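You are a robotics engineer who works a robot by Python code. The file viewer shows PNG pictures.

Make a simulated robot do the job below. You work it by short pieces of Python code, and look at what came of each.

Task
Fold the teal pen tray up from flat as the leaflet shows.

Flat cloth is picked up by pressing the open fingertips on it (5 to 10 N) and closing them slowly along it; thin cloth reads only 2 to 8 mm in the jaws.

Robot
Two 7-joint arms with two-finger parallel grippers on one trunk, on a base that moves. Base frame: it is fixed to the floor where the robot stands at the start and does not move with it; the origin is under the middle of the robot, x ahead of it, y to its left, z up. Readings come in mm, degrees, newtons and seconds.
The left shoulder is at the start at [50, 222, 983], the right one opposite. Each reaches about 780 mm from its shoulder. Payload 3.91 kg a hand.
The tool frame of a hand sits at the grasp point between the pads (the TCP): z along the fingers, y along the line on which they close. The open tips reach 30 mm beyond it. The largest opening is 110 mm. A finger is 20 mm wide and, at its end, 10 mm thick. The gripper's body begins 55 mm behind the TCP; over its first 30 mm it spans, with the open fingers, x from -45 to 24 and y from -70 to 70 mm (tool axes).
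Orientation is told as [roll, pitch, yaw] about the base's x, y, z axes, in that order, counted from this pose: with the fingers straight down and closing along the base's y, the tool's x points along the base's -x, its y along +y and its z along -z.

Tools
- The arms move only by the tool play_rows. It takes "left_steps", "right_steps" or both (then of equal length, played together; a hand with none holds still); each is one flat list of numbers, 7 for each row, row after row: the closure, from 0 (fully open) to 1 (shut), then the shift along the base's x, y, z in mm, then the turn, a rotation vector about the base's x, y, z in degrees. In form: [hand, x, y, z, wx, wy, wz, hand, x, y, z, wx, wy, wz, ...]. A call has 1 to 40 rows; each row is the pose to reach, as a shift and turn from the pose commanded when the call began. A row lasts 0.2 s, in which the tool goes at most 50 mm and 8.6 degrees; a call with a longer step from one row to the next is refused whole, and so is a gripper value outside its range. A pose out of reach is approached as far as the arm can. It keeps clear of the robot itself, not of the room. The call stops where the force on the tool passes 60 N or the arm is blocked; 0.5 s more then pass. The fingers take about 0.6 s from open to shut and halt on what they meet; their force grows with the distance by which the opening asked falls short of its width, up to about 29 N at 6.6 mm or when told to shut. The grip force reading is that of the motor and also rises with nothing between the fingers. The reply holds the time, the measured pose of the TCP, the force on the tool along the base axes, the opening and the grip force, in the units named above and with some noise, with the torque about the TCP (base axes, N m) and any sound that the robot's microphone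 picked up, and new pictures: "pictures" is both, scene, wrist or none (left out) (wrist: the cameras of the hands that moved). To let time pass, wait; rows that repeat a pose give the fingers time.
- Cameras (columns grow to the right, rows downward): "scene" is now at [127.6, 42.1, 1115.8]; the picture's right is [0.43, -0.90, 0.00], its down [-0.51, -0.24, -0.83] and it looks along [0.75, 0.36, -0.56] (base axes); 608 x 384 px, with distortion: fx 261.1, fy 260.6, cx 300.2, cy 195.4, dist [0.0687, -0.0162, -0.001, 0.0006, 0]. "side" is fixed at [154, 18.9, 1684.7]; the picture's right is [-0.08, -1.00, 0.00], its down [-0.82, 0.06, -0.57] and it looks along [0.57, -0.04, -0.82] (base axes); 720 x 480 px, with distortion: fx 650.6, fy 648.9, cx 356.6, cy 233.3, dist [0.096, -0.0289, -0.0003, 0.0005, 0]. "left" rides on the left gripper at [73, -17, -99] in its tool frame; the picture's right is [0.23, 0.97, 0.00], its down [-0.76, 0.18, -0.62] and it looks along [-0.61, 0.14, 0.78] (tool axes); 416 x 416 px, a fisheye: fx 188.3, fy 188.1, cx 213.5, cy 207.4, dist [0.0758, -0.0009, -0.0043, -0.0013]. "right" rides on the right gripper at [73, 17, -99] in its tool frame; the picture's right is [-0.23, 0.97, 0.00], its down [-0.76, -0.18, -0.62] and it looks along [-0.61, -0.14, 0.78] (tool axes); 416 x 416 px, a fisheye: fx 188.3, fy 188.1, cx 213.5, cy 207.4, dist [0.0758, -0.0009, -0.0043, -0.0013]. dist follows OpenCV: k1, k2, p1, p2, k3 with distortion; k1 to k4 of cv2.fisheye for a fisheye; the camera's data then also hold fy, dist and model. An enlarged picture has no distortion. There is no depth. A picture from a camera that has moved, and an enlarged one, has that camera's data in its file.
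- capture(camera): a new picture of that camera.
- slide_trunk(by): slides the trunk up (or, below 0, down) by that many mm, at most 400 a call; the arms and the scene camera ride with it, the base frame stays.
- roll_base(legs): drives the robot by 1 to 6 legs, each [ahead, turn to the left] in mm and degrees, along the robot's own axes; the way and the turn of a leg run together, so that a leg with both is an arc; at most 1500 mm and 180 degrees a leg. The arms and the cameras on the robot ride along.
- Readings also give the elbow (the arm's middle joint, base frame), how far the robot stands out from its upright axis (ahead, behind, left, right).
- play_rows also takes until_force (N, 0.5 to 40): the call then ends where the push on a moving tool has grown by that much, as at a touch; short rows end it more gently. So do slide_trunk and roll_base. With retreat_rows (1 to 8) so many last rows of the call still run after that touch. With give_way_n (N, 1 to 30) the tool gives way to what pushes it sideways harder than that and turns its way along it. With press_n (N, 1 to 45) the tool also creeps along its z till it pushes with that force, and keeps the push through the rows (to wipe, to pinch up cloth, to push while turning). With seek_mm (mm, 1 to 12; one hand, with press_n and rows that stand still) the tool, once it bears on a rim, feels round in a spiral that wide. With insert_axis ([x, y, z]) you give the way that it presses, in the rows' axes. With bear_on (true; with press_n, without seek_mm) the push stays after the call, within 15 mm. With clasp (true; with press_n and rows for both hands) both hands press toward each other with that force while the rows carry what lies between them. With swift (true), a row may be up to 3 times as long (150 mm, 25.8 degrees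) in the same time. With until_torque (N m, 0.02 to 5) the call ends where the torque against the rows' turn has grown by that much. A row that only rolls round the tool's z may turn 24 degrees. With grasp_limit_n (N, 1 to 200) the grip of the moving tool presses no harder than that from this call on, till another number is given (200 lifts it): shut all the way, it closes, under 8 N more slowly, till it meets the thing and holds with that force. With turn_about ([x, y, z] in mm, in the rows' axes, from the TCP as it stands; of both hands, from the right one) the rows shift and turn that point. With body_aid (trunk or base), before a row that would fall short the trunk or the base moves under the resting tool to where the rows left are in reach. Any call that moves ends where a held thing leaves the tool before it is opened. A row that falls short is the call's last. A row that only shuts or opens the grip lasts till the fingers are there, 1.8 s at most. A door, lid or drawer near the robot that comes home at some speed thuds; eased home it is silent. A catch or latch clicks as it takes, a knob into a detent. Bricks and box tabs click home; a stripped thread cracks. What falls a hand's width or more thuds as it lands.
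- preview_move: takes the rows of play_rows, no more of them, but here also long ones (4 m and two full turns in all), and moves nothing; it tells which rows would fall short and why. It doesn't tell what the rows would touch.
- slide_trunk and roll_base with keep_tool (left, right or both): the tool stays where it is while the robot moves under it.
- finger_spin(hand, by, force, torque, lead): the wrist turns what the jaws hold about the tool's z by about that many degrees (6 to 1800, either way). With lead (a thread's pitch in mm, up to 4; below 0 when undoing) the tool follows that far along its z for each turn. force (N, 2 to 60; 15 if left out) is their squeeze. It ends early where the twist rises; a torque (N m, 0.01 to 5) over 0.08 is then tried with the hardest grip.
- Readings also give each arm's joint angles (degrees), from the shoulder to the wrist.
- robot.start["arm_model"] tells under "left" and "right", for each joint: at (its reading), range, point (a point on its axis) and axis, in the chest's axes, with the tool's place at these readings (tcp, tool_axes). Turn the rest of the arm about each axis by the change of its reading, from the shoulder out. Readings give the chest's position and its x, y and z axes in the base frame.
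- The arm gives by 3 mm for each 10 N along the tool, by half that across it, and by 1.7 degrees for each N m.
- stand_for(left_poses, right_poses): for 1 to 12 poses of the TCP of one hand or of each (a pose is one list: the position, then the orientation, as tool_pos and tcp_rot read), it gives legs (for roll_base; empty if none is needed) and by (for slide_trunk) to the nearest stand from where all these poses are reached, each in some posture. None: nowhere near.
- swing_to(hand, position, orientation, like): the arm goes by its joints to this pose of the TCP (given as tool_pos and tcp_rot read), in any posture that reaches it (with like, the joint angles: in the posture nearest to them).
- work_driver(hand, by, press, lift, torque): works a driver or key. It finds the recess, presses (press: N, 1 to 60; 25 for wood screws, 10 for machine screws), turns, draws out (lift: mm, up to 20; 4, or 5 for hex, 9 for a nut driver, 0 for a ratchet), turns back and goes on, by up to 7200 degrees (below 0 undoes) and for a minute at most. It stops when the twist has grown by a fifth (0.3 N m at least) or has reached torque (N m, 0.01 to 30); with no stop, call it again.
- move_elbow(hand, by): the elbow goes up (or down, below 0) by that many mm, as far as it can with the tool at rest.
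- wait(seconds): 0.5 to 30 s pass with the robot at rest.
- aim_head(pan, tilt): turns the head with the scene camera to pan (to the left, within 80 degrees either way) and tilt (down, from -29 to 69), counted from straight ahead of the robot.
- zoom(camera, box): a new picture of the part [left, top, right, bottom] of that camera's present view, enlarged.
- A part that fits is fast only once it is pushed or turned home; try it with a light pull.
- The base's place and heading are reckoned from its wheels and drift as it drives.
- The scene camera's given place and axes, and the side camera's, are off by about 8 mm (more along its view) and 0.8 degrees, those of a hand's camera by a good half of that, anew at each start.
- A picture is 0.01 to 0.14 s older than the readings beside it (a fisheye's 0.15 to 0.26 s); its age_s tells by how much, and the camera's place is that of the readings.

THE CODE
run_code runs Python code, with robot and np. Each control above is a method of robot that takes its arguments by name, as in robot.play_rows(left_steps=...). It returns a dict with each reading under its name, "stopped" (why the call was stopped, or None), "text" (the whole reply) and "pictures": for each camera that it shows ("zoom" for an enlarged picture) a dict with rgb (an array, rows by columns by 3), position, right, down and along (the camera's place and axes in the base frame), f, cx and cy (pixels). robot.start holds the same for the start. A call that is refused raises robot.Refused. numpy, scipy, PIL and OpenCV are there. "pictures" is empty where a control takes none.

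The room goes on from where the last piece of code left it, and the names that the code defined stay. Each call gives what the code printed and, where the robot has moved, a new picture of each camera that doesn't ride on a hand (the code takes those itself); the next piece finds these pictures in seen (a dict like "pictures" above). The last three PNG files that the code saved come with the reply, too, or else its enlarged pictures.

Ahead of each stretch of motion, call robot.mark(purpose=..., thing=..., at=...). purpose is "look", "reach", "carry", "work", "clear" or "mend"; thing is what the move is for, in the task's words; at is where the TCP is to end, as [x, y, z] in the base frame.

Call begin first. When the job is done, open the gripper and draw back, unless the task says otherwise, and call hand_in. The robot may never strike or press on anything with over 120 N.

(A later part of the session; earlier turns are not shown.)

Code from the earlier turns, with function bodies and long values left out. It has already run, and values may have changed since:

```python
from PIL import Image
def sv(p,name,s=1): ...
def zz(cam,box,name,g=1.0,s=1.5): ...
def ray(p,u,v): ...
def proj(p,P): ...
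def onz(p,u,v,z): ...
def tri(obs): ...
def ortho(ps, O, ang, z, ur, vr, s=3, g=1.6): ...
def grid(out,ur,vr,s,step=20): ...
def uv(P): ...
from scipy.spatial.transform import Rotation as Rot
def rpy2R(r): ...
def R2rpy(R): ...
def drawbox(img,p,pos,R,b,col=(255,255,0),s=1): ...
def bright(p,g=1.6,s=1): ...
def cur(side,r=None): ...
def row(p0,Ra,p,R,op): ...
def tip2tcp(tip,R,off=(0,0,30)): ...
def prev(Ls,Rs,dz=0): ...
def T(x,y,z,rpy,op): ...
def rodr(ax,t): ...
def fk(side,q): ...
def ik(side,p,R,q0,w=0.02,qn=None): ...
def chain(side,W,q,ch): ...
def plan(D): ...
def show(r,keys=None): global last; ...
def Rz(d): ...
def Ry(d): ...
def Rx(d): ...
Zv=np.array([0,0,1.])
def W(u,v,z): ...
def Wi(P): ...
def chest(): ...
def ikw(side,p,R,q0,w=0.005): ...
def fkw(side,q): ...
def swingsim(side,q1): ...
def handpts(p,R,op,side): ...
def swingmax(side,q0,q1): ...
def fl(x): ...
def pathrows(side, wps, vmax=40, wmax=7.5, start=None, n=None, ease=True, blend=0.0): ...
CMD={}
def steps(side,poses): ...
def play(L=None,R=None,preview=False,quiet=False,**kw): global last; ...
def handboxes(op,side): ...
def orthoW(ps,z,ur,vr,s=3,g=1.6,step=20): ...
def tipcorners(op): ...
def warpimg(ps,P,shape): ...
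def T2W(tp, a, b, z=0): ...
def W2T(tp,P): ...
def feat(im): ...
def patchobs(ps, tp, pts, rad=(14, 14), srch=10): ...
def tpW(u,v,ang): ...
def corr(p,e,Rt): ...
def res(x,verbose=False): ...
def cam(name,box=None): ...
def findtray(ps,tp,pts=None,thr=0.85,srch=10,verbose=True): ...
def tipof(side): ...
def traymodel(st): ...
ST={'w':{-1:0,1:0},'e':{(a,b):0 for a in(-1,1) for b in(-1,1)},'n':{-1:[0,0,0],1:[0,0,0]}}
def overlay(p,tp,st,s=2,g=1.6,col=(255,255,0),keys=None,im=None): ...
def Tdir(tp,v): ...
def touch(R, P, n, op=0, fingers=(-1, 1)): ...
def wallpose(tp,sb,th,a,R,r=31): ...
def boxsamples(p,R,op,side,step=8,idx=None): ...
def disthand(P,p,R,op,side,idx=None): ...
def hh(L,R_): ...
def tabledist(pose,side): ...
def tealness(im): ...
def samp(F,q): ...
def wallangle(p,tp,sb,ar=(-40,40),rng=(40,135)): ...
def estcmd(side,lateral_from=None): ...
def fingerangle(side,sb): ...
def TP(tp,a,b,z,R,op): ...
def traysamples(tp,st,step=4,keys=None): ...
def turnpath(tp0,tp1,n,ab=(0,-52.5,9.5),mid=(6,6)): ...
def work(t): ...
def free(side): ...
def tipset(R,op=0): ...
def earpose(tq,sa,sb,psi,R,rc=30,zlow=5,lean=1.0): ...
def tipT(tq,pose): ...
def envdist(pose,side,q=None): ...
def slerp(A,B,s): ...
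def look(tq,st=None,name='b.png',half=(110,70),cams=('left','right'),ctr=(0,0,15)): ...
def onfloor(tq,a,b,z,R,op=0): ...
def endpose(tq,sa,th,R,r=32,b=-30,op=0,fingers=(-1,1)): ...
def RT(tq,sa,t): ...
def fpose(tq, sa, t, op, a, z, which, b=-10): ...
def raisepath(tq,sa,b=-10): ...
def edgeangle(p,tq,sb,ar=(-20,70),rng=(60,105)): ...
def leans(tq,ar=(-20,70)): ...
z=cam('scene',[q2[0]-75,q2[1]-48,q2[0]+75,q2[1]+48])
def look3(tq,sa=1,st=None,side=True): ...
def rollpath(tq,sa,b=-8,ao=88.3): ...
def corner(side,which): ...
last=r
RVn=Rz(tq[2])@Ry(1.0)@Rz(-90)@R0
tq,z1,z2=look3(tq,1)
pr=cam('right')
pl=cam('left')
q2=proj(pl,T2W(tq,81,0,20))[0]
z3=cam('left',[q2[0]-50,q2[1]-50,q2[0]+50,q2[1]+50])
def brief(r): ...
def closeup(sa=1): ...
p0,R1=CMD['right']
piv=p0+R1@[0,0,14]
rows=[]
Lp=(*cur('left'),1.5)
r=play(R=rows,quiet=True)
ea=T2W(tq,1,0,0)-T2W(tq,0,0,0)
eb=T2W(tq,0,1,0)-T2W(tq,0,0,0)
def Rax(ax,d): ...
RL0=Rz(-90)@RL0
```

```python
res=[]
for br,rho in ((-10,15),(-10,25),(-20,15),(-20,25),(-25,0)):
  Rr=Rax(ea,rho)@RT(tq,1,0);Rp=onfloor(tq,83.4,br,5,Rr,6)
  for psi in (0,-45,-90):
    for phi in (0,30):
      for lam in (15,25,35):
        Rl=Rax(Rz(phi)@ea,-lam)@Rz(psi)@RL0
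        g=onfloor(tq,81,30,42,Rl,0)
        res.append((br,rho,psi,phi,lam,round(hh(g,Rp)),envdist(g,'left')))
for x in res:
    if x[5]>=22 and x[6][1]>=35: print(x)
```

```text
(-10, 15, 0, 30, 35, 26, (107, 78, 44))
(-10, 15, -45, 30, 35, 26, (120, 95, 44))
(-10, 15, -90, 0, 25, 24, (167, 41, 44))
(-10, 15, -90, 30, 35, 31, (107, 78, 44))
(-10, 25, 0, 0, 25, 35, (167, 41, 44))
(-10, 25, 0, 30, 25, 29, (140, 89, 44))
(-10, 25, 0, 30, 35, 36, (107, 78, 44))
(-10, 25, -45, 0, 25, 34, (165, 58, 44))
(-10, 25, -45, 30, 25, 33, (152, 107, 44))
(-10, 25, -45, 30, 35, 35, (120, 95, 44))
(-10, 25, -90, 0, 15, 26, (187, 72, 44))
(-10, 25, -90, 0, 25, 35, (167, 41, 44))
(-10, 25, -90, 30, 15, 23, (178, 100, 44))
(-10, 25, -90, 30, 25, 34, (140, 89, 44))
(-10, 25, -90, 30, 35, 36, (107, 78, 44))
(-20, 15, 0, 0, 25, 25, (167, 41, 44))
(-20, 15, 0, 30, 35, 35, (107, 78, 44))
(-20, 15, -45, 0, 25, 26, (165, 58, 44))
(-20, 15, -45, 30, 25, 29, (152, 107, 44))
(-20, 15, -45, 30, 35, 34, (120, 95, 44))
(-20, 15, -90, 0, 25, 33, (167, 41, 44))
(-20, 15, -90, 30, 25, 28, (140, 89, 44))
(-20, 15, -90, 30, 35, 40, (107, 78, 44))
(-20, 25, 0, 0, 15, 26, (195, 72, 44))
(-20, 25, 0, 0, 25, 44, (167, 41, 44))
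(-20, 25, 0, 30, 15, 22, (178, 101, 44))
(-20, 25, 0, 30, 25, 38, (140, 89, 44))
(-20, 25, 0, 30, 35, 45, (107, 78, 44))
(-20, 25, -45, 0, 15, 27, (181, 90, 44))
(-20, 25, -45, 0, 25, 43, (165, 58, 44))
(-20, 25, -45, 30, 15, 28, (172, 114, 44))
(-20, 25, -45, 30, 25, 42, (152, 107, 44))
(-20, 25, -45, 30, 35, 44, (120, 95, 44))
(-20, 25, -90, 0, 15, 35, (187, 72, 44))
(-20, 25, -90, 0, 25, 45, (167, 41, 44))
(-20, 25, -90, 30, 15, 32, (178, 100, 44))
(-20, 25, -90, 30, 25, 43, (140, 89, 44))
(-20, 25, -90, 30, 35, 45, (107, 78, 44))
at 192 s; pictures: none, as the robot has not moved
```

```python
Rr=Rax(ea,25)@RT(tq,1,0)
gR=onfloor(tq,83.1,-12,5,Rr,0)
st0=(*CMD['right'],7.5)
w1=TP(tq,82.4,-4,3,RT(tq,1,2.5),10.5)
w2=(onfloor(tq,82.6,-12,5,Rr,0)[0],Rr,10.5)
rowsR=[w1]+pathrows('right',[w2],vmax=15,wmax=7,start=w1)+[gR,gR]
print(len(rowsR),[np.round(tipT(tq,x),1).tolist() for x in rowsR])
Lp=(*cur('left'),1.5)
print([round(hh(Lp,x)) for x in rowsR],[envdist(x,'right') for x in rowsR[-2:]])
play(R=rowsR,preview=True)
Rl=Rax(Rz(10)@ea,-25)@RL0
gL=onfloor(tq,81,28,54,Rl,0)
pL,RLc=cur('left');tl=tipT(tq,(pL,RLc));print(tl)
wL=[(pL,RLc,12),TP(tq,tl[0],tl[1],30,RLc,14),TP(tq,tl[0]+2,tl[1]+2,54,RLc,14),TP(tq,-25,-10,66,slerp(RLc,Rl,0.35),8),TP(tq,20,32,68,slerp(RLc,Rl,0.8),0),TP(tq,60,34,64,Rl,0),gL]
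rowsL=[wL[0]]+pathrows('left',wL[1:],vmax=30,wmax=7,start=wL[0])
print([round(hh(x,(gR[0],gR[1],6))) for x in rowsL],[envdist(x,'left') for x in rowsL[::3]])
play(L=rowsL,preview=True)
```

```text
8 [[82.4, -4.0, 3.0], [82.4, -4.9, 3.5], [82.5, -6.9, 4.7], [82.5, -8.8, 6.2], [82.6, -10.9, 8.1], [82.6, -12.0, 9.2], [83.1, -12.0, 9.2], [83.1, -12.0, 9.2]]
[27, 27, 26, 25, 24, 23, 24, 24] [(307, 193, 7), (307, 193, 7)]
preview 8 every row is in reach
[-43.05 -51.71   9.6 ]
[24, 24, 22, 17, 29, 32, 43, 41, 39, 36] [(203, 259, 11), (185, 228, 60), (129, 120, 65), (157, 57, 56)]
preview 10 left hand would fall short: row 9, 10 (row 9: the arm would meet the other arm; short by 21.0 mm and 2.0 degrees; the last pose is in reach with the trunk moved by 50.0 mm; with body_aid the robot looks for a place from which the rows are in reach)
at 192 s; pictures: scene, side
```

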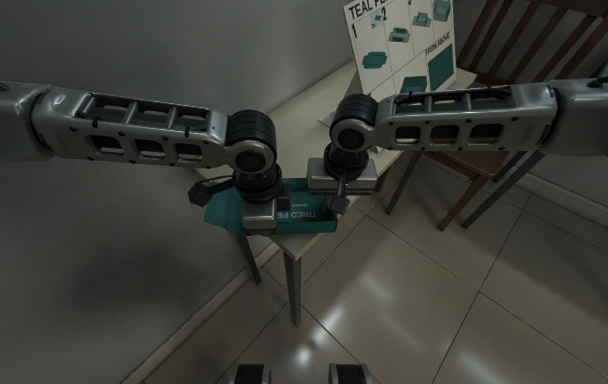

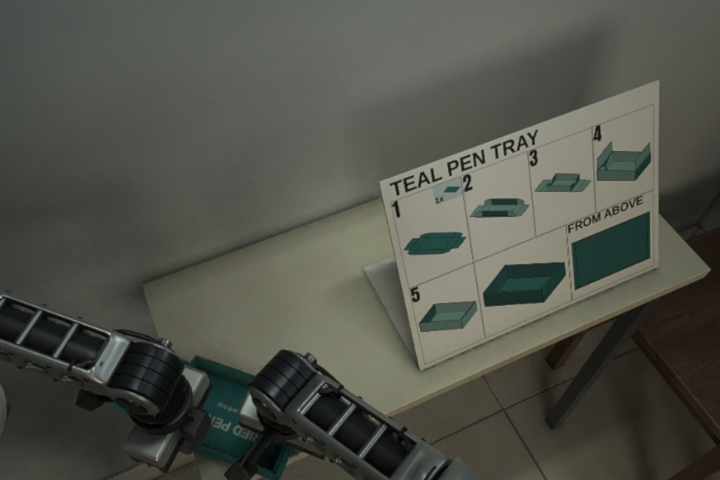

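```python
robot.mark(purpose='mend',thing='right inner wall: hold it out against the ears, leaving room for the other hand',at=list(map(float,gR[0])))
r=play(R=rowsR,grasp_limit_n=6,quiet=True)
brief(r)
print(tipT(tq,cur('right')))
z1,z2=closeup(1)
play(L=rowsL,preview=True)
```

```text
time: 194.4
left_tool_pos: [441.3, 221.4, 841.4]
left_tcp_rot: [-1.1, 0.0, -115.7]
left_wrist_force: [0.2, 0.0, 0.3]
left_wrist_torque: [0.0, 0.01, -0.07]
left_opening: 1.5
left_gripper_force: 15.0
right_tool_pos: [411.0, 96.1, 836.9]
right_tcp_rot: [-0.1, -25.2, -25.7]
right_wrist_force: [0.5, 0.0, 0.1]
right_wrist_torque: [-0.05, 0.02, -0.02]
right_opening: 5.7
right_gripper_force: 7.1
[ 83.32 -11.     7.76]
preview 10 every row is in reach
at 194 s; pictures: scene, side, a.png, b.png
```

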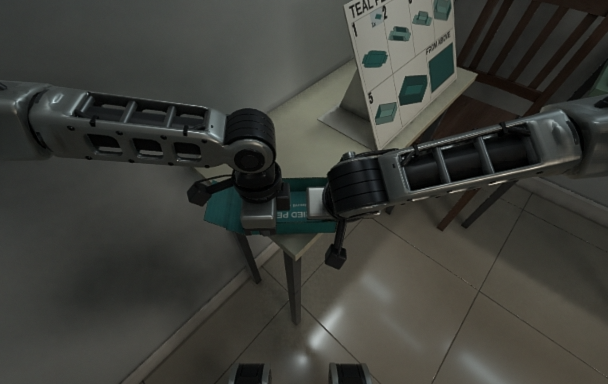

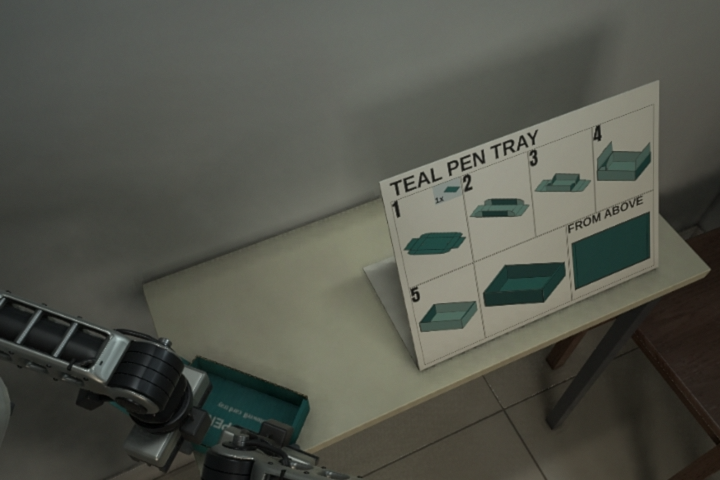

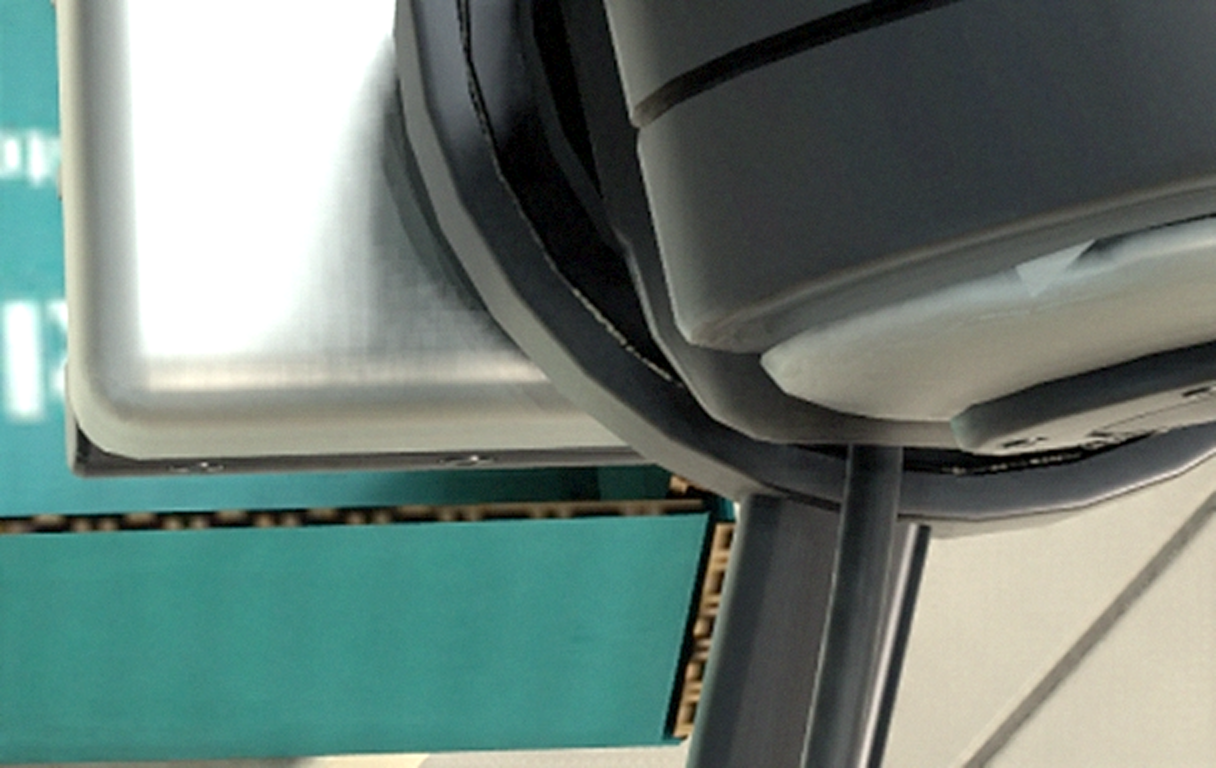

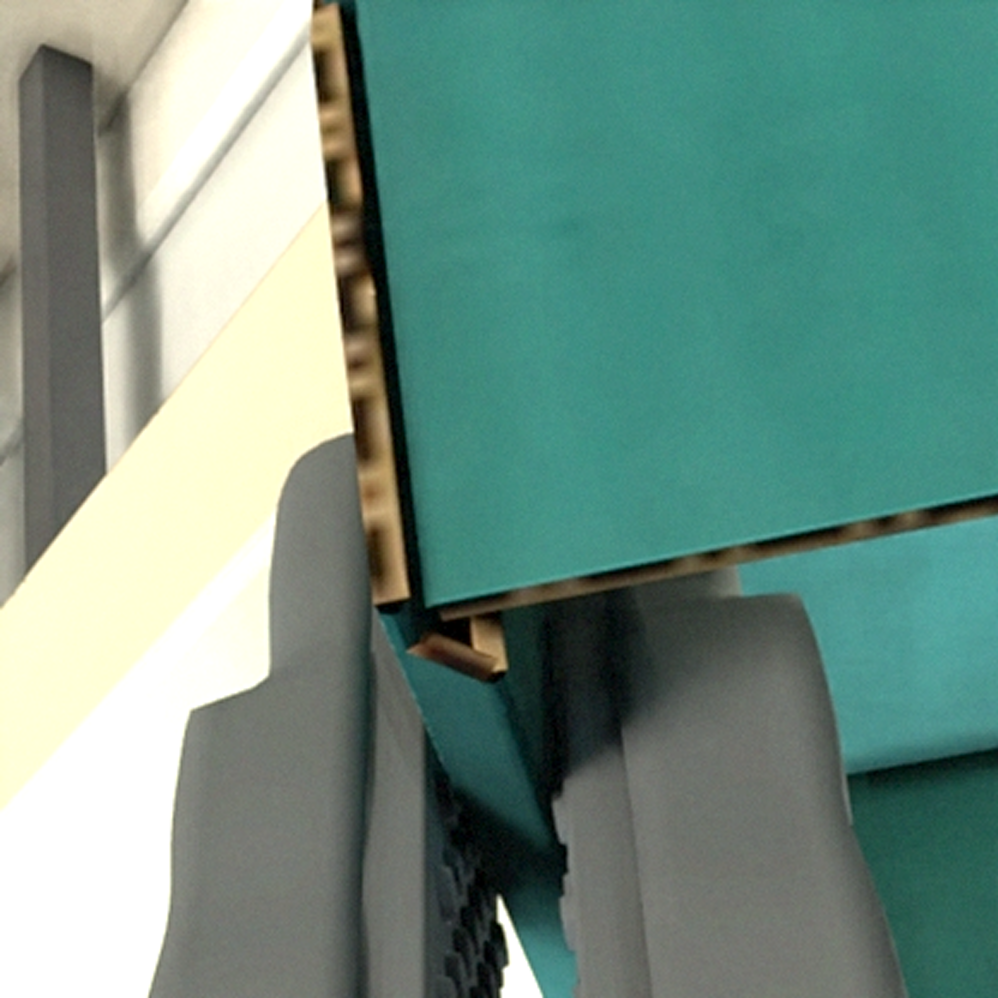

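```python
pL,RLc=CMD['left'];tl=tipT(tq,(pL,RLc))
wL=[(pL,RLc,12),TP(tq,tl[0],tl[1],30,RLc,14),TP(tq,tl[0],tl[1]+2,54,RLc,14),TP(tq,-36,-10,66,slerp(RLc,Rl,0.4),8),TP(tq,10,32,68,slerp(RLc,Rl,0.85),0),TP(tq,60,33,64,Rl,0),gL]
rowsL=[wL[0]]+pathrows('left',wL[1:],vmax=28,wmax=7,start=wL[0])
Rp=(*cur('right'),6)
print([round(hh(x,Rp)) for x in rowsL])
robot.mark(purpose='reach',thing='top of the right end wall',at=list(map(float,gL[0])))
r=play(L=rowsL,quiet=True)
brief(r)
print(tipT(tq,cur('left')))
z1,z2=closeup(1)
sd=cam('side');q2=proj(sd,T2W(tq,60,10,30))[0];z=cam('side',[q2[0]-90,q2[1]-60,q2[0]+90,q2[1]+60]);Image.fromarray(bright(z,2,2)).save('a.png')
pl=cam('left');q2=proj(pl,T2W(tq,81,10,30))[0];z3=cam('left',[q2[0]-70,q2[1]-70,q2[0]+70,q2[1]+70]);Image.fromarray(bright(z3,2.2,2.4)).save('c.png')
```

```text
[24, 24, 24, 23, 39, 36, 44, 51, 40, 37, 35]
time: 197.3
left_tool_pos: [469.1, 72.2, 889.3]
left_tcp_rot: [-25.0, -4.3, -114.7]
left_wrist_force: [0.2, -0.5, -0.4]
left_wrist_torque: [-0.04, 0.0, 0.01]
left_opening: 0.0
left_gripper_force: 0.3
right_tool_pos: [411.0, 96.4, 836.9]
right_tcp_rot: [-0.1, -25.2, -25.7]
right_wrist_force: [-0.6, -0.9, -0.3]
right_wrist_torque: [0.0, -0.02, 0.03]
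right_opening: 5.7
right_gripper_force: 6.0
[81.94 26.3  60.19]
Traceback (most recent call last):
  File "code85", line 11, in <module>
    sd=cam('side');q2=proj(sd,T2W(tq,60,10,30))[0];z=cam('side',[q2[0]-90,q2[1]-60,q2[0]+90,q2[1]+60]);Image.fromarray(bright(z,2,2)).save('a.png')
                                                     ~~~^^^^^^^^^^^^^^^^^^^^^^^^^^^^^^^^^^^^^^^^^^^^^^
  File "code25", line 31, in cam
    p=robot.capture(camera=name)['pictures'][name] if box is None else robot.zoom(camera=name,box=fl(box))['pictures']['zoom']
                                                                       ~~~~~~~~~~^^^^^^^^^^^^^^^^^^^^^^^^^
Refused: 480.1995909769023 is not a number from 0 to 480
at 197 s; pictures: scene, side, a.png, b.png
```

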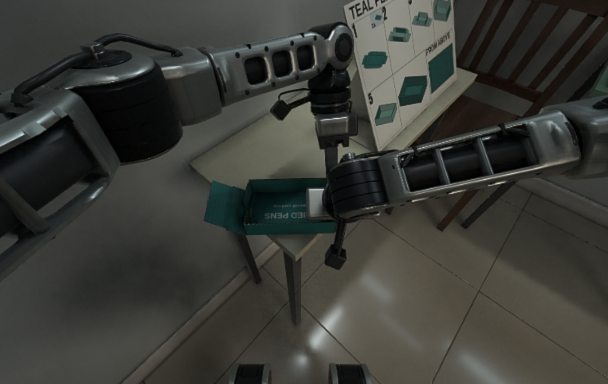

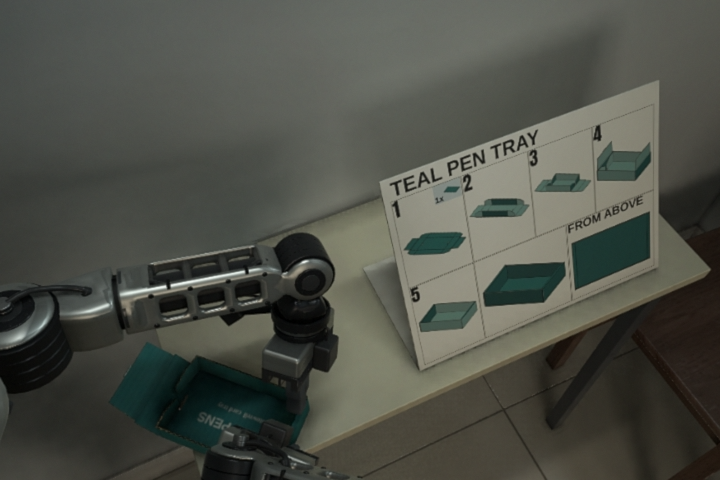

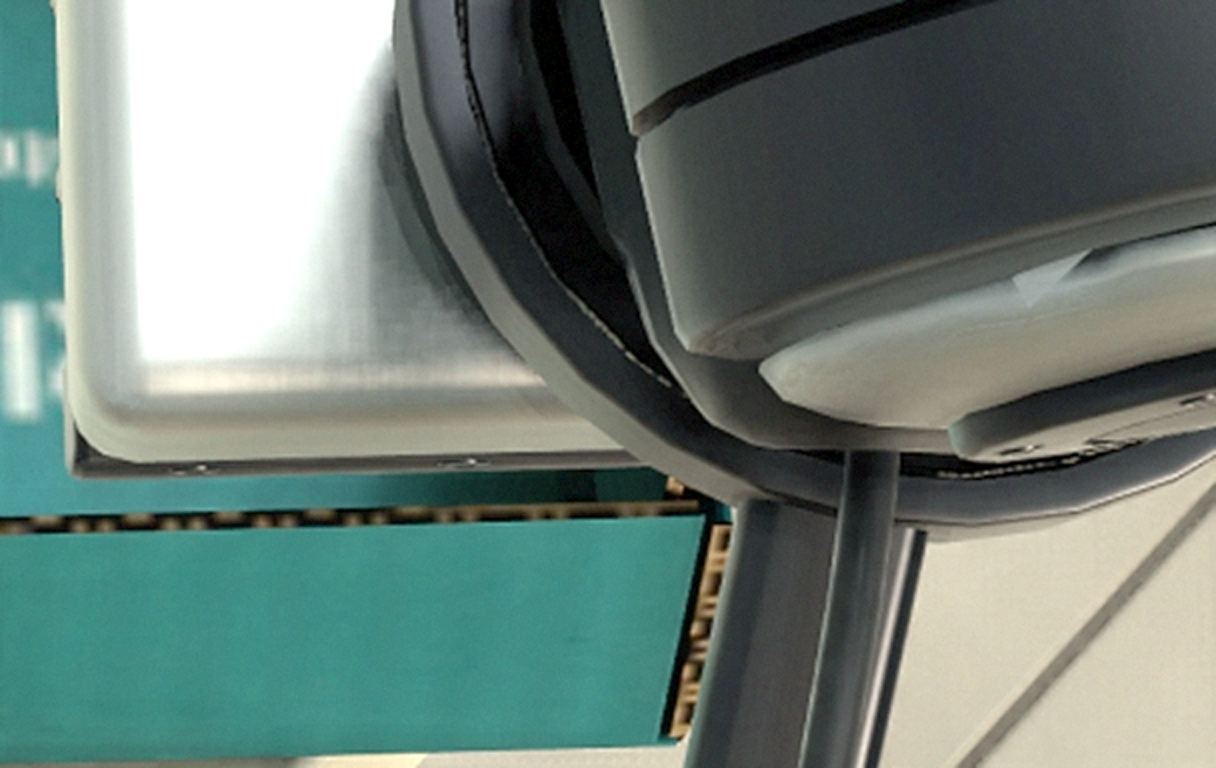

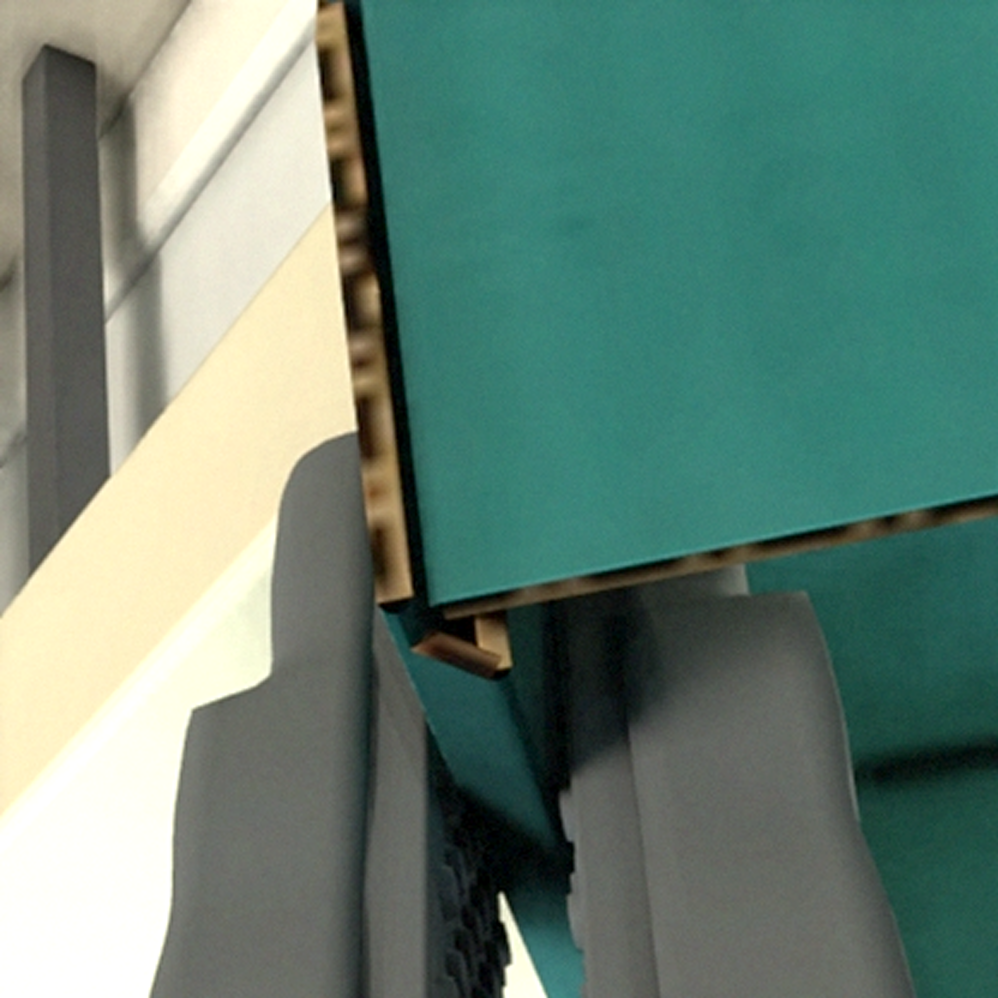

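```python
p0,R0_=CMD['left']
rows=[(p0-[0,0,d],R0_,0) for d in (5,10,14,18,21,24,26,26)]
robot.mark(purpose='work',thing='right end wall: press its top down, tab into the slot',at=list(map(float,p0-[0,0,15])))
r=play(L=rows,until_force=20,quiet=True)
brief(r)
print(tipT(tq,cur('left')),tipT(tq,cur('right')))
z1,z2=closeup(1)
pl=cam('left');q2=proj(pl,T2W(tq,81,5,25))[0];z3=cam('left',[q2[0]-70,q2[1]-70,q2[0]+70,q2[1]+70]);Image.fromarray(bright(z3,2.2,2.4)).save('a.png')
```

```text
time: 199.7
left_tool_pos: [469.6, 71.0, 870.2]
left_tcp_rot: [-25.0, -4.7, -114.7]
left_wrist_force: [-0.8, 1.7, 18.2]
left_wrist_torque: [0.0, 0.09, 0.0]
left_opening: 0.0
left_gripper_force: 0.1
right_tool_pos: [410.8, 96.0, 836.7]
right_tcp_rot: [0.1, -25.2, -25.8]
right_wrist_force: [0.3, -1.4, 0.1]
right_wrist_torque: [-0.03, -0.03, -0.05]
right_opening: 6.5
right_gripper_force: 6.5
heard: click
[82.99 27.28 41.1 ] [ 83.41 -11.14   7.56]
at 200 s; pictures: scene, side, b.png, a.png
```

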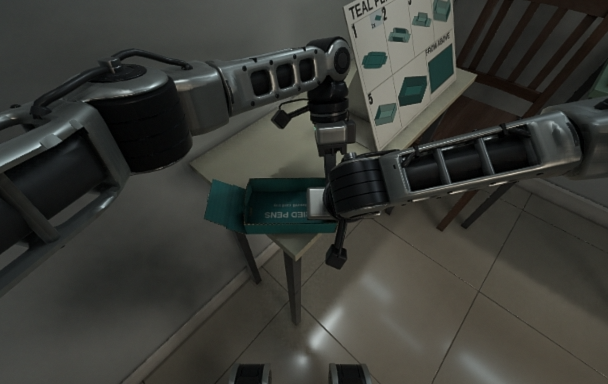

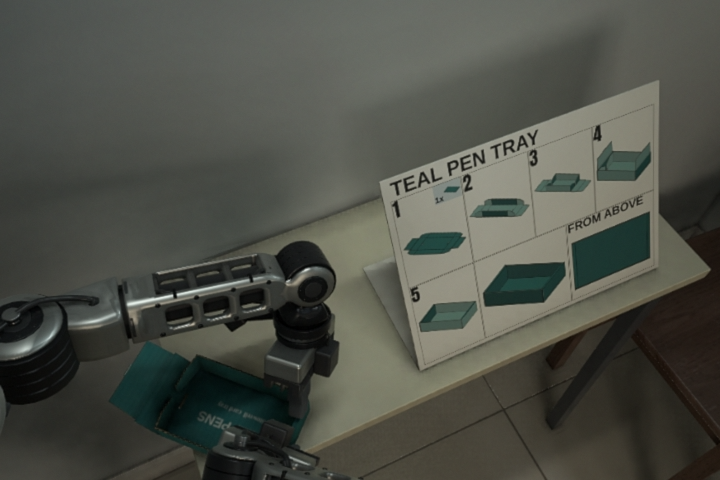

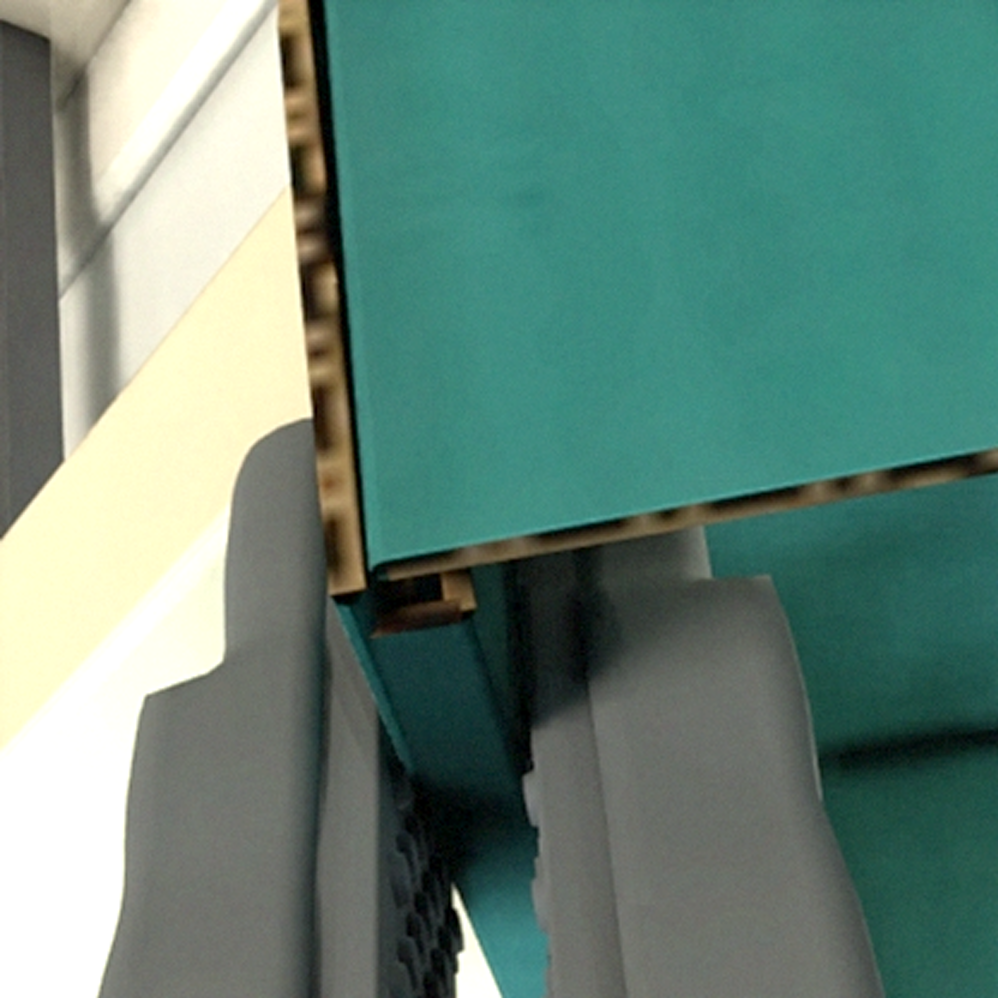

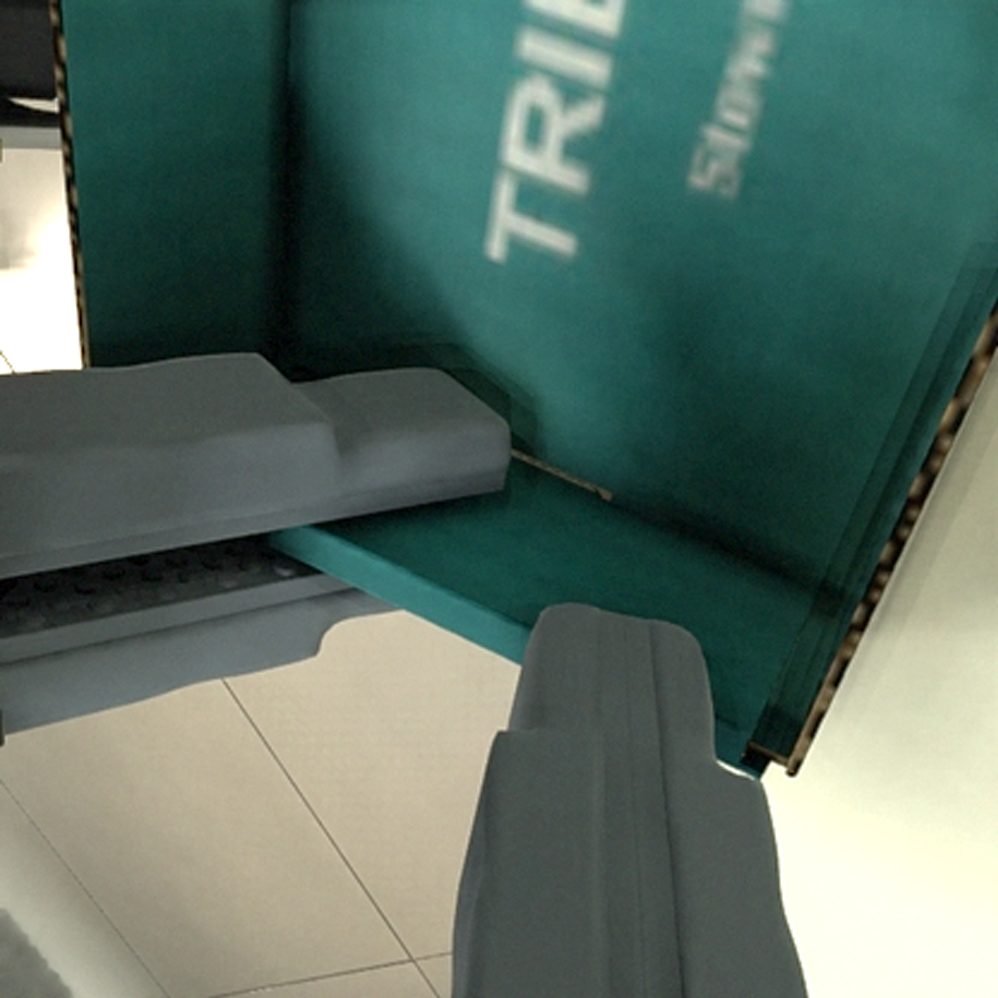

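```python
ST['n'][1]=[90,92,88]
tq,PIC=look(tq,half=(66,44),ctr=(-70,0,20),cams=(),name='b.png')
sd=cam('side');q2=proj(sd,T2W(tq,-70,0,30))[0];z=cam('side',[q2[0]-75,min(q2[1]-55,370),q2[0]+90,min(q2[1]+55,480)]);Image.fromarray(overlay(z,tq,ST,2,2.2)).save('a.png')
print(leans(tq,(-70,20)))
```

```text
scene 11 [0.  0.7]; tray [67.4  75.64] -46.3
(86.5, 87.0)
at 200 s; pictures: b.png, a.png
```

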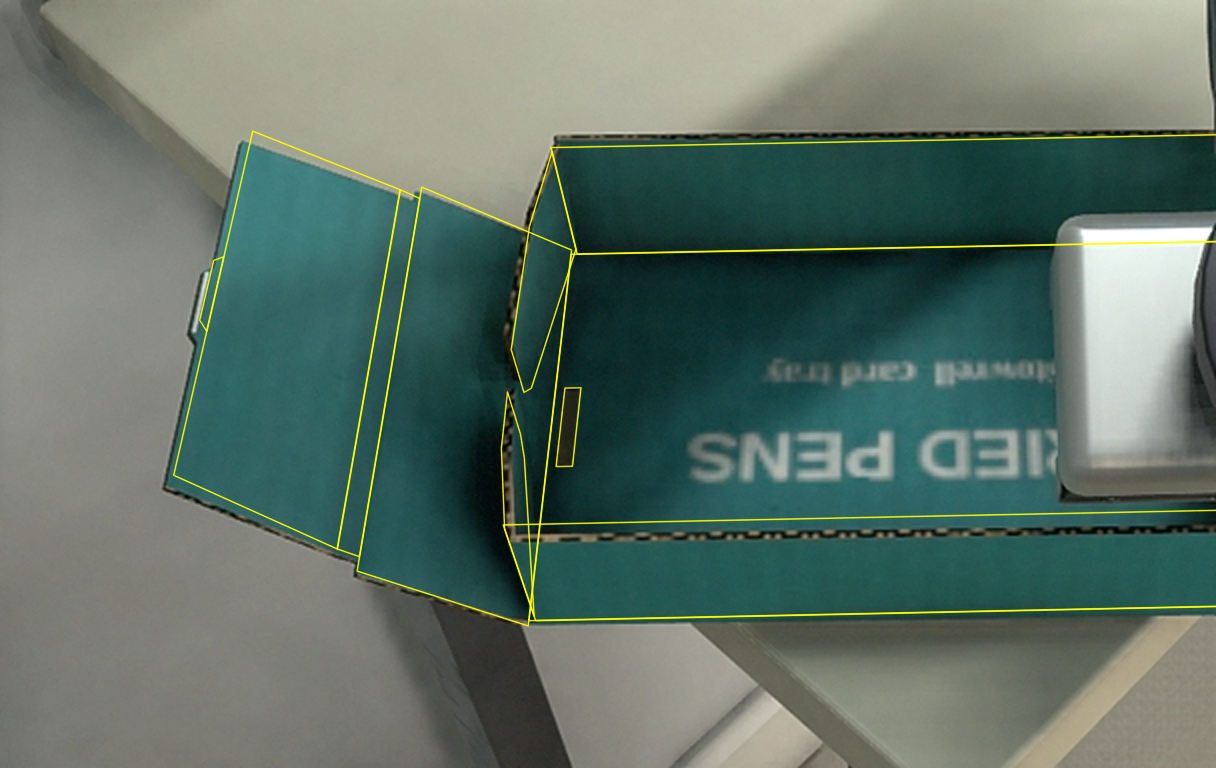

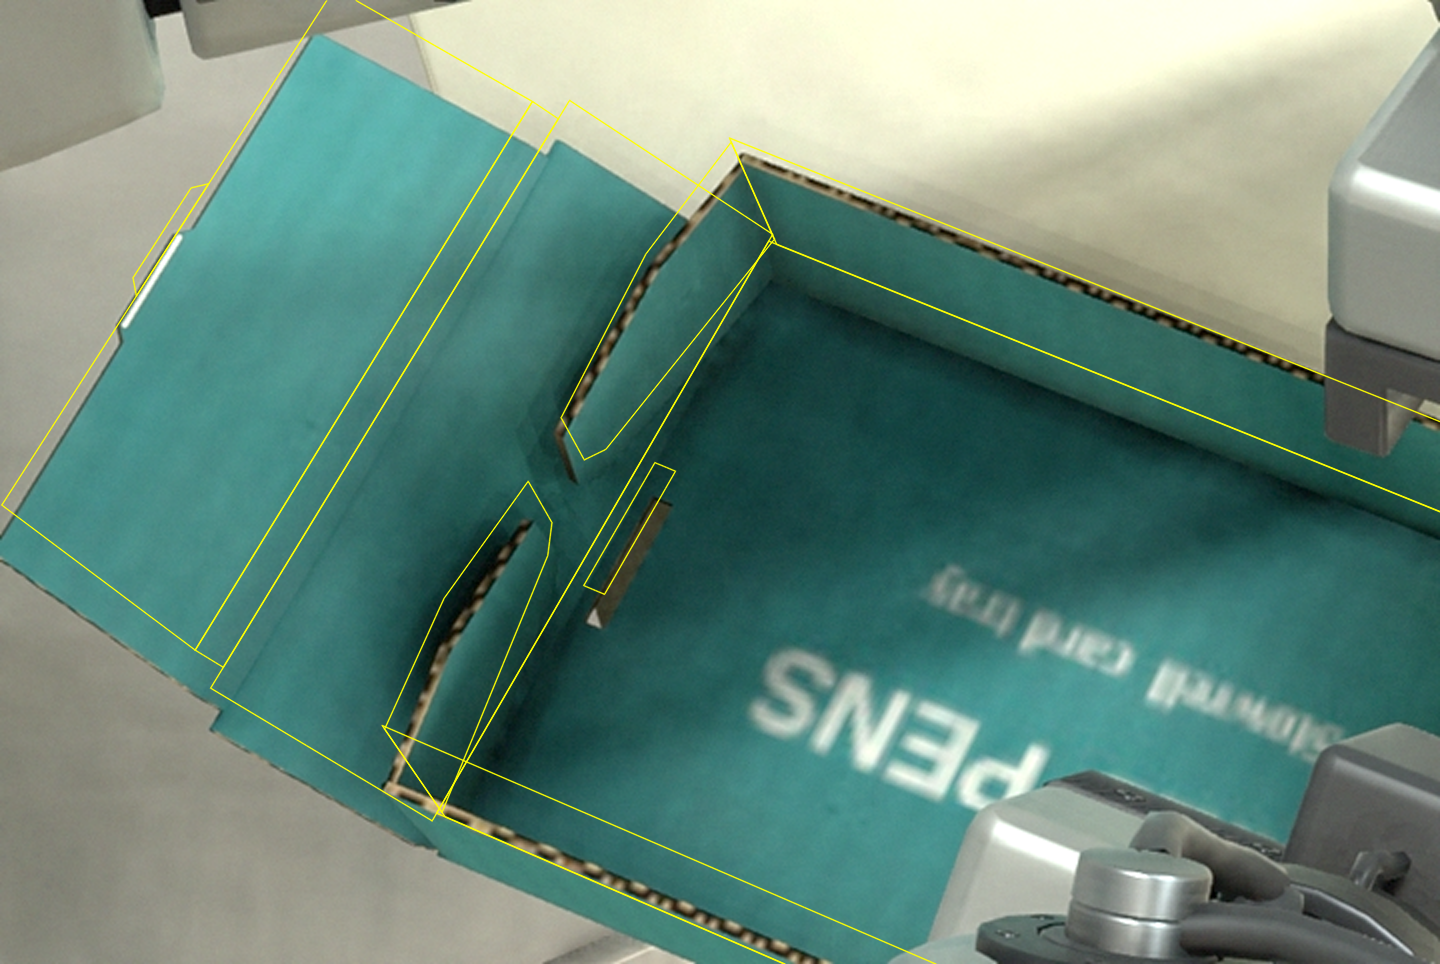

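```python
ST['w']={-1:87,1:87};ST['n'][-1]=[39,0,0]
ea=T2W(tq,1,0,0)-T2W(tq,0,0,0);eb=T2W(tq,0,1,0)-T2W(tq,0,0,0)
def dirv(x): x=np.radians(x);return np.array([np.cos(x),np.sin(x)])
def panelpt(th,ph,r):
    h=np.array([85.5,0])+41*dirv(th)+5*dirv(th+0.45*ph);d=dirv(th+ph);n=dirv(th+ph-90)
    return h+r*d+1.6*n,n
BL=-23;OP=35
def lpose(th,ph,t,r=31,o=12,op=OP):
    d=np.array([-np.sin(np.radians(t)),-np.cos(np.radians(t))]);m=np.array([np.cos(np.radians(t)),-np.sin(np.radians(t))])
    if th+ph<90-t:
        E,_=panelpt(th,ph,37.7);q=E+o*d;return fpose(tq,-1,t,op,*q,'ib',BL)
    P,n=panelpt(th,ph,r)
    if th+ph<=180-t:
        c=P+4.5*n;q=c+4.5*d-4.5*m;return fpose(tq,-1,t,op,*q,'ib',BL)
    return fpose(tq,-1,t,op,*P,'ip',BL)
def ibT(x): return W2T(tq,x[0]+x[1]@[0,-(x[2]/2+10),30])
def ipT(x): return W2T(tq,x[0]+x[1]@[0,-(x[2]/2),30])
def opT(x): return W2T(tq,x[0]+x[1]@[0,(x[2]/2),30])
roll=[lpose(39,0,10,o=13),lpose(47,3,10,o=13),lpose(55,7,10,o=12.5),lpose(63,11,10,o=12),lpose(71,15,10),lpose(79,20,10),lpose(86,28,9),lpose(89,42,7),lpose(89,57,5),lpose(89,72,2.5),lpose(89,88,0),lpose(89,103,0,r=25),lpose(89,116,0,r=25)]
for x in roll: print(np.round(ibT(x),1),np.round(ipT(x),1),np.round(opT(x),1),envdist(x,'left'))
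# transit
pL,RLc=CMD.get('left') or cur('left');Re=RT(tq,-1,10)
a0=ibT(roll[0])
gA=fpose(tq,-1,10,OP,-a0[0]+5,a0[2]-0.5,'ib',BL);gU=fpose(tq,-1,10,OP,-a0[0]+12,72,'ib',BL)
tu=tipT(tq,gU)
wL=[TP(tq,80,30,64,RLc,0),TP(tq,20,28,80,slerp(RLc,Re,0.2),5),TP(tq,-90,0,86,slerp(RLc,Re,0.62),OP),TP(tq,tu[0]+15,tu[1],80,slerp(RLc,Re,0.95),OP),gU,gA]
rowsL=pathrows('left',wL,vmax=36,wmax=7.8,start=(pL,RLc,0))
Rp=(*cur('right'),6.5);TS=traysamples(tq,ST)
print(len(rowsL),[round(hh(x,Rp)) for x in rowsL]);print([round(disthand(TS,*x,'left')) for x in rowsL]);print([envdist(x,'left')[0] for x in rowsL])
play(L=rowsL+roll,preview=True)
```

```text
[-149.3  -23.    38.6] [-159.1  -23.    36.9] [-193.6  -23.    30.8] (61, 351, 62)
[-140.   -23.    48.8] [-149.8  -23.    47. ] [-184.3  -23.    41. ] (68, 345, 64)
[-128.6  -23.    58.1] [-138.4  -23.    56.3] [-172.9  -23.    50.2] (76, 337, 68)
[-115.8  -23.    65.1] [-125.7  -23.    63.4] [-160.2  -23.    57.3] (86, 328, 71)
[-102.9  -23.    70.5] [-112.8  -23.    68.8] [-147.3  -23.    62.7] (95, 319, 73)
[-89.5 -23.   73.2] [-99.3 -23.   71.4] [-133.8  -23.    65.4] (105, 310, 74)
[-75.4 -23.   72.9] [-85.3 -23.   71.3] [-119.9  -23.    65.9] (118, 299, 72)
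[-63.9 -23.   69.2] [-73.9 -23.   68. ] [-108.6  -23.    63.7] (133, 289, 68)
[-57.  -23.   63.8] [-66.9 -23.   63. ] [-101.8  -23.    59.9] (144, 281, 63)
[-51.6 -23.   56.8] [-61.6 -23.   56.4] [-96.6 -23.   54.9] (156, 272, 57)
[-48.  -23.   48.1] [-58.  -23.   48.1] [-93.  -23.   48.1] (167, 264, 50)
[-47.9 -23.   40.9] [-57.9 -23.   40.9] [-92.9 -23.   40.9] (167, 264, 42)
[-49. -23.  35.] [-59. -23.  35.] [-94. -23.  35.] (166, 264, 37)
15 [37, 33, 36, 42, 42, 48, 61, 76, 93, 113, 133, 149, 166, 171, 167]
[5, 24, 32, 37, 38, 40, 42, 40, 39, 26, 23, 29, 28, 7, 6]
[156, 144, 126, 112, 105, 100, 97, 90, 79, 71, 65, 61, 57, 55, 58]
preview 28 every row is in reach
at 200 s; pictures: scene, side
```

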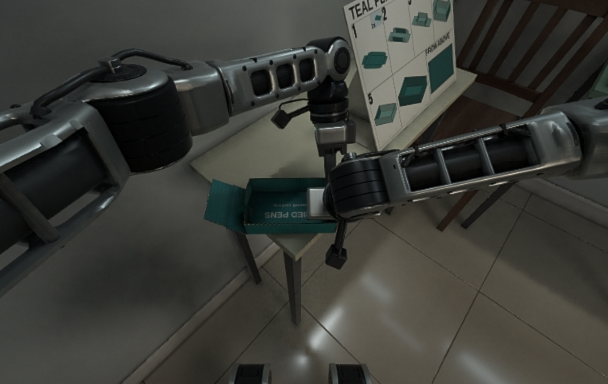

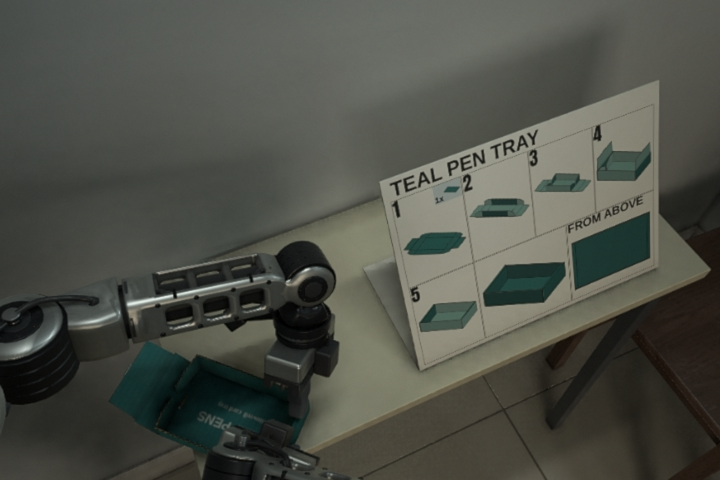

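```python
am=robot.start['arm_model']['left']
print(am if not isinstance(am,dict) else {k:v for k,v in am.items()})
print(last['left_elbow'],Wi(np.array(last['left_elbow'])),last['left_joint angles'],last['chest position'],last['chest axes'])
```

```text
{'at': [-12.12, 139.49, 44.4, 101.98, 142.66, -97.65, 41.46], 'range': [[-66.0, 170.0], [-23.0, 147.0], [-147.0, 147.0], [2.0, 144.0], [-164.0, 164.0], [-115.0, 115.0], [-172.0, 172.0]], 'point': [[50.0, 157.8, 0.0], [50.0, 222.2, 0.0], [64.2, 280.2, 66.4], [113.4, 404.9, 227.1], [188.3, 355.1, 255.2], [333.9, 226.8, 281.4], [334.0, 226.8, 226.4]], 'axis': [[0.0, -1.0, 0.0], [0.9777, 0.0, -0.2099], [-0.1596, -0.6496, -0.7433], [0.5866, 0.5432, -0.6007], [-0.7436, 0.6551, -0.1337], [-0.661, -0.7504, -0.0005], [-0.0008, 0.0, 1.0]], 'slides': [False, False, False, False, False, False, False], 'tcp': [334.1, 226.8, 91.4], 'tool_axes': [[-1.0, -0.0014, -0.0008], [-0.0014, 1.0, 0.0], [0.0008, 0.0, -1.0]]}
[456.9, 321.8, 1089.2] [-88.45 118.62 292.2 ] [77.0, -8.7, -89.9, 38.6, 102.3, -94.1, -40.9] [90.8, 336.8, 1154.9] [[0.8854, -0.4647, 0.0013], [0.4647, 0.8854, -0.0003], [-0.001, 0.0008, 1.0]]
at 200 s; pictures: none, as the robot has not moved
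```

```python
pt=np.array(am['point']);ax=np.array(am['axis'])
L1=np.linalg.norm(pt[3]-pt[1]);L2=np.linalg.norm(pt[5]-pt[3]);print(L1,L2,np.linalg.norm(pt[5]-np.array(am['tcp'])))
Ch=np.array(last['chest position']);Ax=np.array(last['chest axes']);S=Ch+Ax.T@pt[1]
for nm,x in (('gU',gU),('gA',gA),('mid',roll[6]),('end',roll[-1]),('old pinch',(np.array([440.5,220.9,841.9]),RVn,0)),('now',(*cur('left'),0))):
    Wr=x[0]-x[1]@[0,0,190];D=np.linalg.norm(Wr-S);u=(Wr-S)/D;l=(L1**2-L2**2+D*D)/(2*D);rad=np.sqrt(max(L1**2-l*l,0))
    e1=np.cross(Zv,u);e1/=np.linalg.norm(e1);e2=np.cross(u,e1)
    E=np.array([S+l*u+rad*(np.cos(a)*e1+np.sin(a)*e2) for a in np.radians(np.arange(-90,91,15))]);Q=Wi(E)
    print(nm,round(D),round(rad),'v',np.round(Q[:,1]).astype(int),'z',np.round(E[:,2]).astype(int))
print(Wi(np.array([531.9,485.7,1096.2])),Wi(S))
```

```text
298.28385809493614 288.59721065873106 190.0001052631287
gU 347 237 v [ 72 115 157 197 229 254 268 272 264 245 217 181 140] z [ 887  895  918  955 1003 1059 1119 1179 1235 1283 1320 1343 1351]
gA 355 234 v [ 55  99 143 185 221 249 267 274 269 253 227 192 151] z [ 878  885  908  943  989 1043 1101 1159 1213 1259 1295 1317 1325]
mid 354 234 v [ 48 101 151 196 233 258 271 270 256 229 191 146  95] z [ 890  898  921  957 1005 1060 1120 1179 1235 1282 1319 1342 1350]
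end 378 224 v [ 26  81 133 180 217 243 256 255 239 211 171 124  71] z [ 887  895  916  951  996 1048 1104 1160 1212 1257 1292 1313 1321]
old pinch 377 225 v [  6  63 117 165 204 230 243 240 223 193 151 101  46] z [ 878  886  907  941  985 1036 1091 1146 1197 1241 1275 1296 1304]
now 566 77 v [ 42  62  80  96 109 117 121 119 113 102  87  69  50] z [1022 1024 1032 1044 1060 1078 1097 1117 1135 1151 1163 1170 1173]
[-217.47  244.48  299.2 ] [-339.6   -23.62  357.9 ]
at 200 s; pictures: none, as the robot has not moved
```

```python
gU=fpose(tq,-1,10,OP,-a0[0]+15,68,'ib',BL);gA=fpose(tq,-1,10,OP,-a0[0]+5,a0[2]-0.5,'ib',BL);tu=tipT(tq,gU)
wL=[TP(tq,80,30,64,RLc,0),TP(tq,20,28,80,slerp(RLc,Re,0.2),5),TP(tq,-90,0,86,slerp(RLc,Re,0.62),OP),TP(tq,tu[0]+15,tu[1],80,slerp(RLc,Re,0.97),OP),gU]
rowsL=pathrows('left',wL,vmax=36,wmax=7.8,start=(pL,RLc,0))
gm=fpose(tq,-1,10,OP,-a0[0]+11,50,'ib',BL)
rowsL+=[gm,gA]
print(len(rowsL),[round(disthand(TS,*x,'left')) for x in rowsL],min(envdist(x,'left')[0] for x in rowsL))
hR=(*CMD['right'],0)
robot.mark(purpose='reach',thing='left end wall, from outside',at=list(map(float,gA[0])))
r=play(L=rowsL,R=[hR],grasp_limit_n=14,quiet=True)
brief(r);print(Wi(np.array(r['left_elbow'])))
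print(corner('left','ib'))
tq,PIC=look(tq,half=(75,50),ctr=(-85,0,25),cams=(),name='a.png')
pl=cam('left');q2=proj(pl,T2W(tq,-120,-15,30))[0];z3=cam('left',[q2[0]-100,q2[1]-100,q2[0]+100,q2[1]+100]);Image.fromarray(overlay(z3,tq,ST,2.2,1.8)).save('b.png')
pr=cam('right');q2=proj(pr,T2W(tq,81,-30,20))[0];z2=cam('right',[q2[0]-40,q2[1]-30,q2[0]+40,q2[1]+50]);Image.fromarray(bright(z2,2.6,1.5)).save('c.png')
```

```text
16 [5, 24, 33, 37, 38, 40, 42, 40, 37, 25, 23, 32, 27, 19, 10, 6] 51
time: 203.4
left_tool_pos: [532.5, 337.4, 866.0]
left_tcp_rot: [-10.3, 0.1, -26.5]
left_wrist_force: [0.9, 0.2, -0.8]
left_wrist_torque: [-0.01, 0.0, -0.04]
left_opening: 35.0
left_gripper_force: 0.1
right_tool_pos: [409.0, 96.1, 837.3]
right_tcp_rot: [0.3, -25.1, -25.8]
right_wrist_force: [0.4, -0.1, -0.5]
right_wrist_torque: [-0.03, 0.02, 0.06]
right_opening: 5.9
right_gripper_force: 13.3
[-378.71  270.88  319.3 ]
[-154.13  -22.3    39.4 ]
Traceback (most recent call last):
  File "code91", line 12, in <module>
    tq,PIC=look(tq,half=(75,50),ctr=(-85,0,25),cams=(),name='a.png')
           ~~~~^^^^^^^^^^^^^^^^^^^^^^^^^^^^^^^^^^^^^^^^^^^^^^^^^^^^^
  File "code45", line 13, in look
    o=[o for o in patchobs([p],t0,PT2,rad=(7,12),srch=7) if o[2]>0.9]
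                  ~~~~~~~~^^^^^^^^^^^^^^^^^^^^^^^^^^^^^^
  File "code24", line 31, in patchobs
    x=int(round((a+175)*TS));y=int(round((95-b)*TS));rx,ry=int(rad[0]*TS),int(rad[1]*TS);s=int(srch*TS)
          ~~~~~^^^^^^^^^^^^
TypeError: type numpy.ndarray doesn't define __round__ method
at 203 s; pictures: scene, side, 408_zoom.png
```

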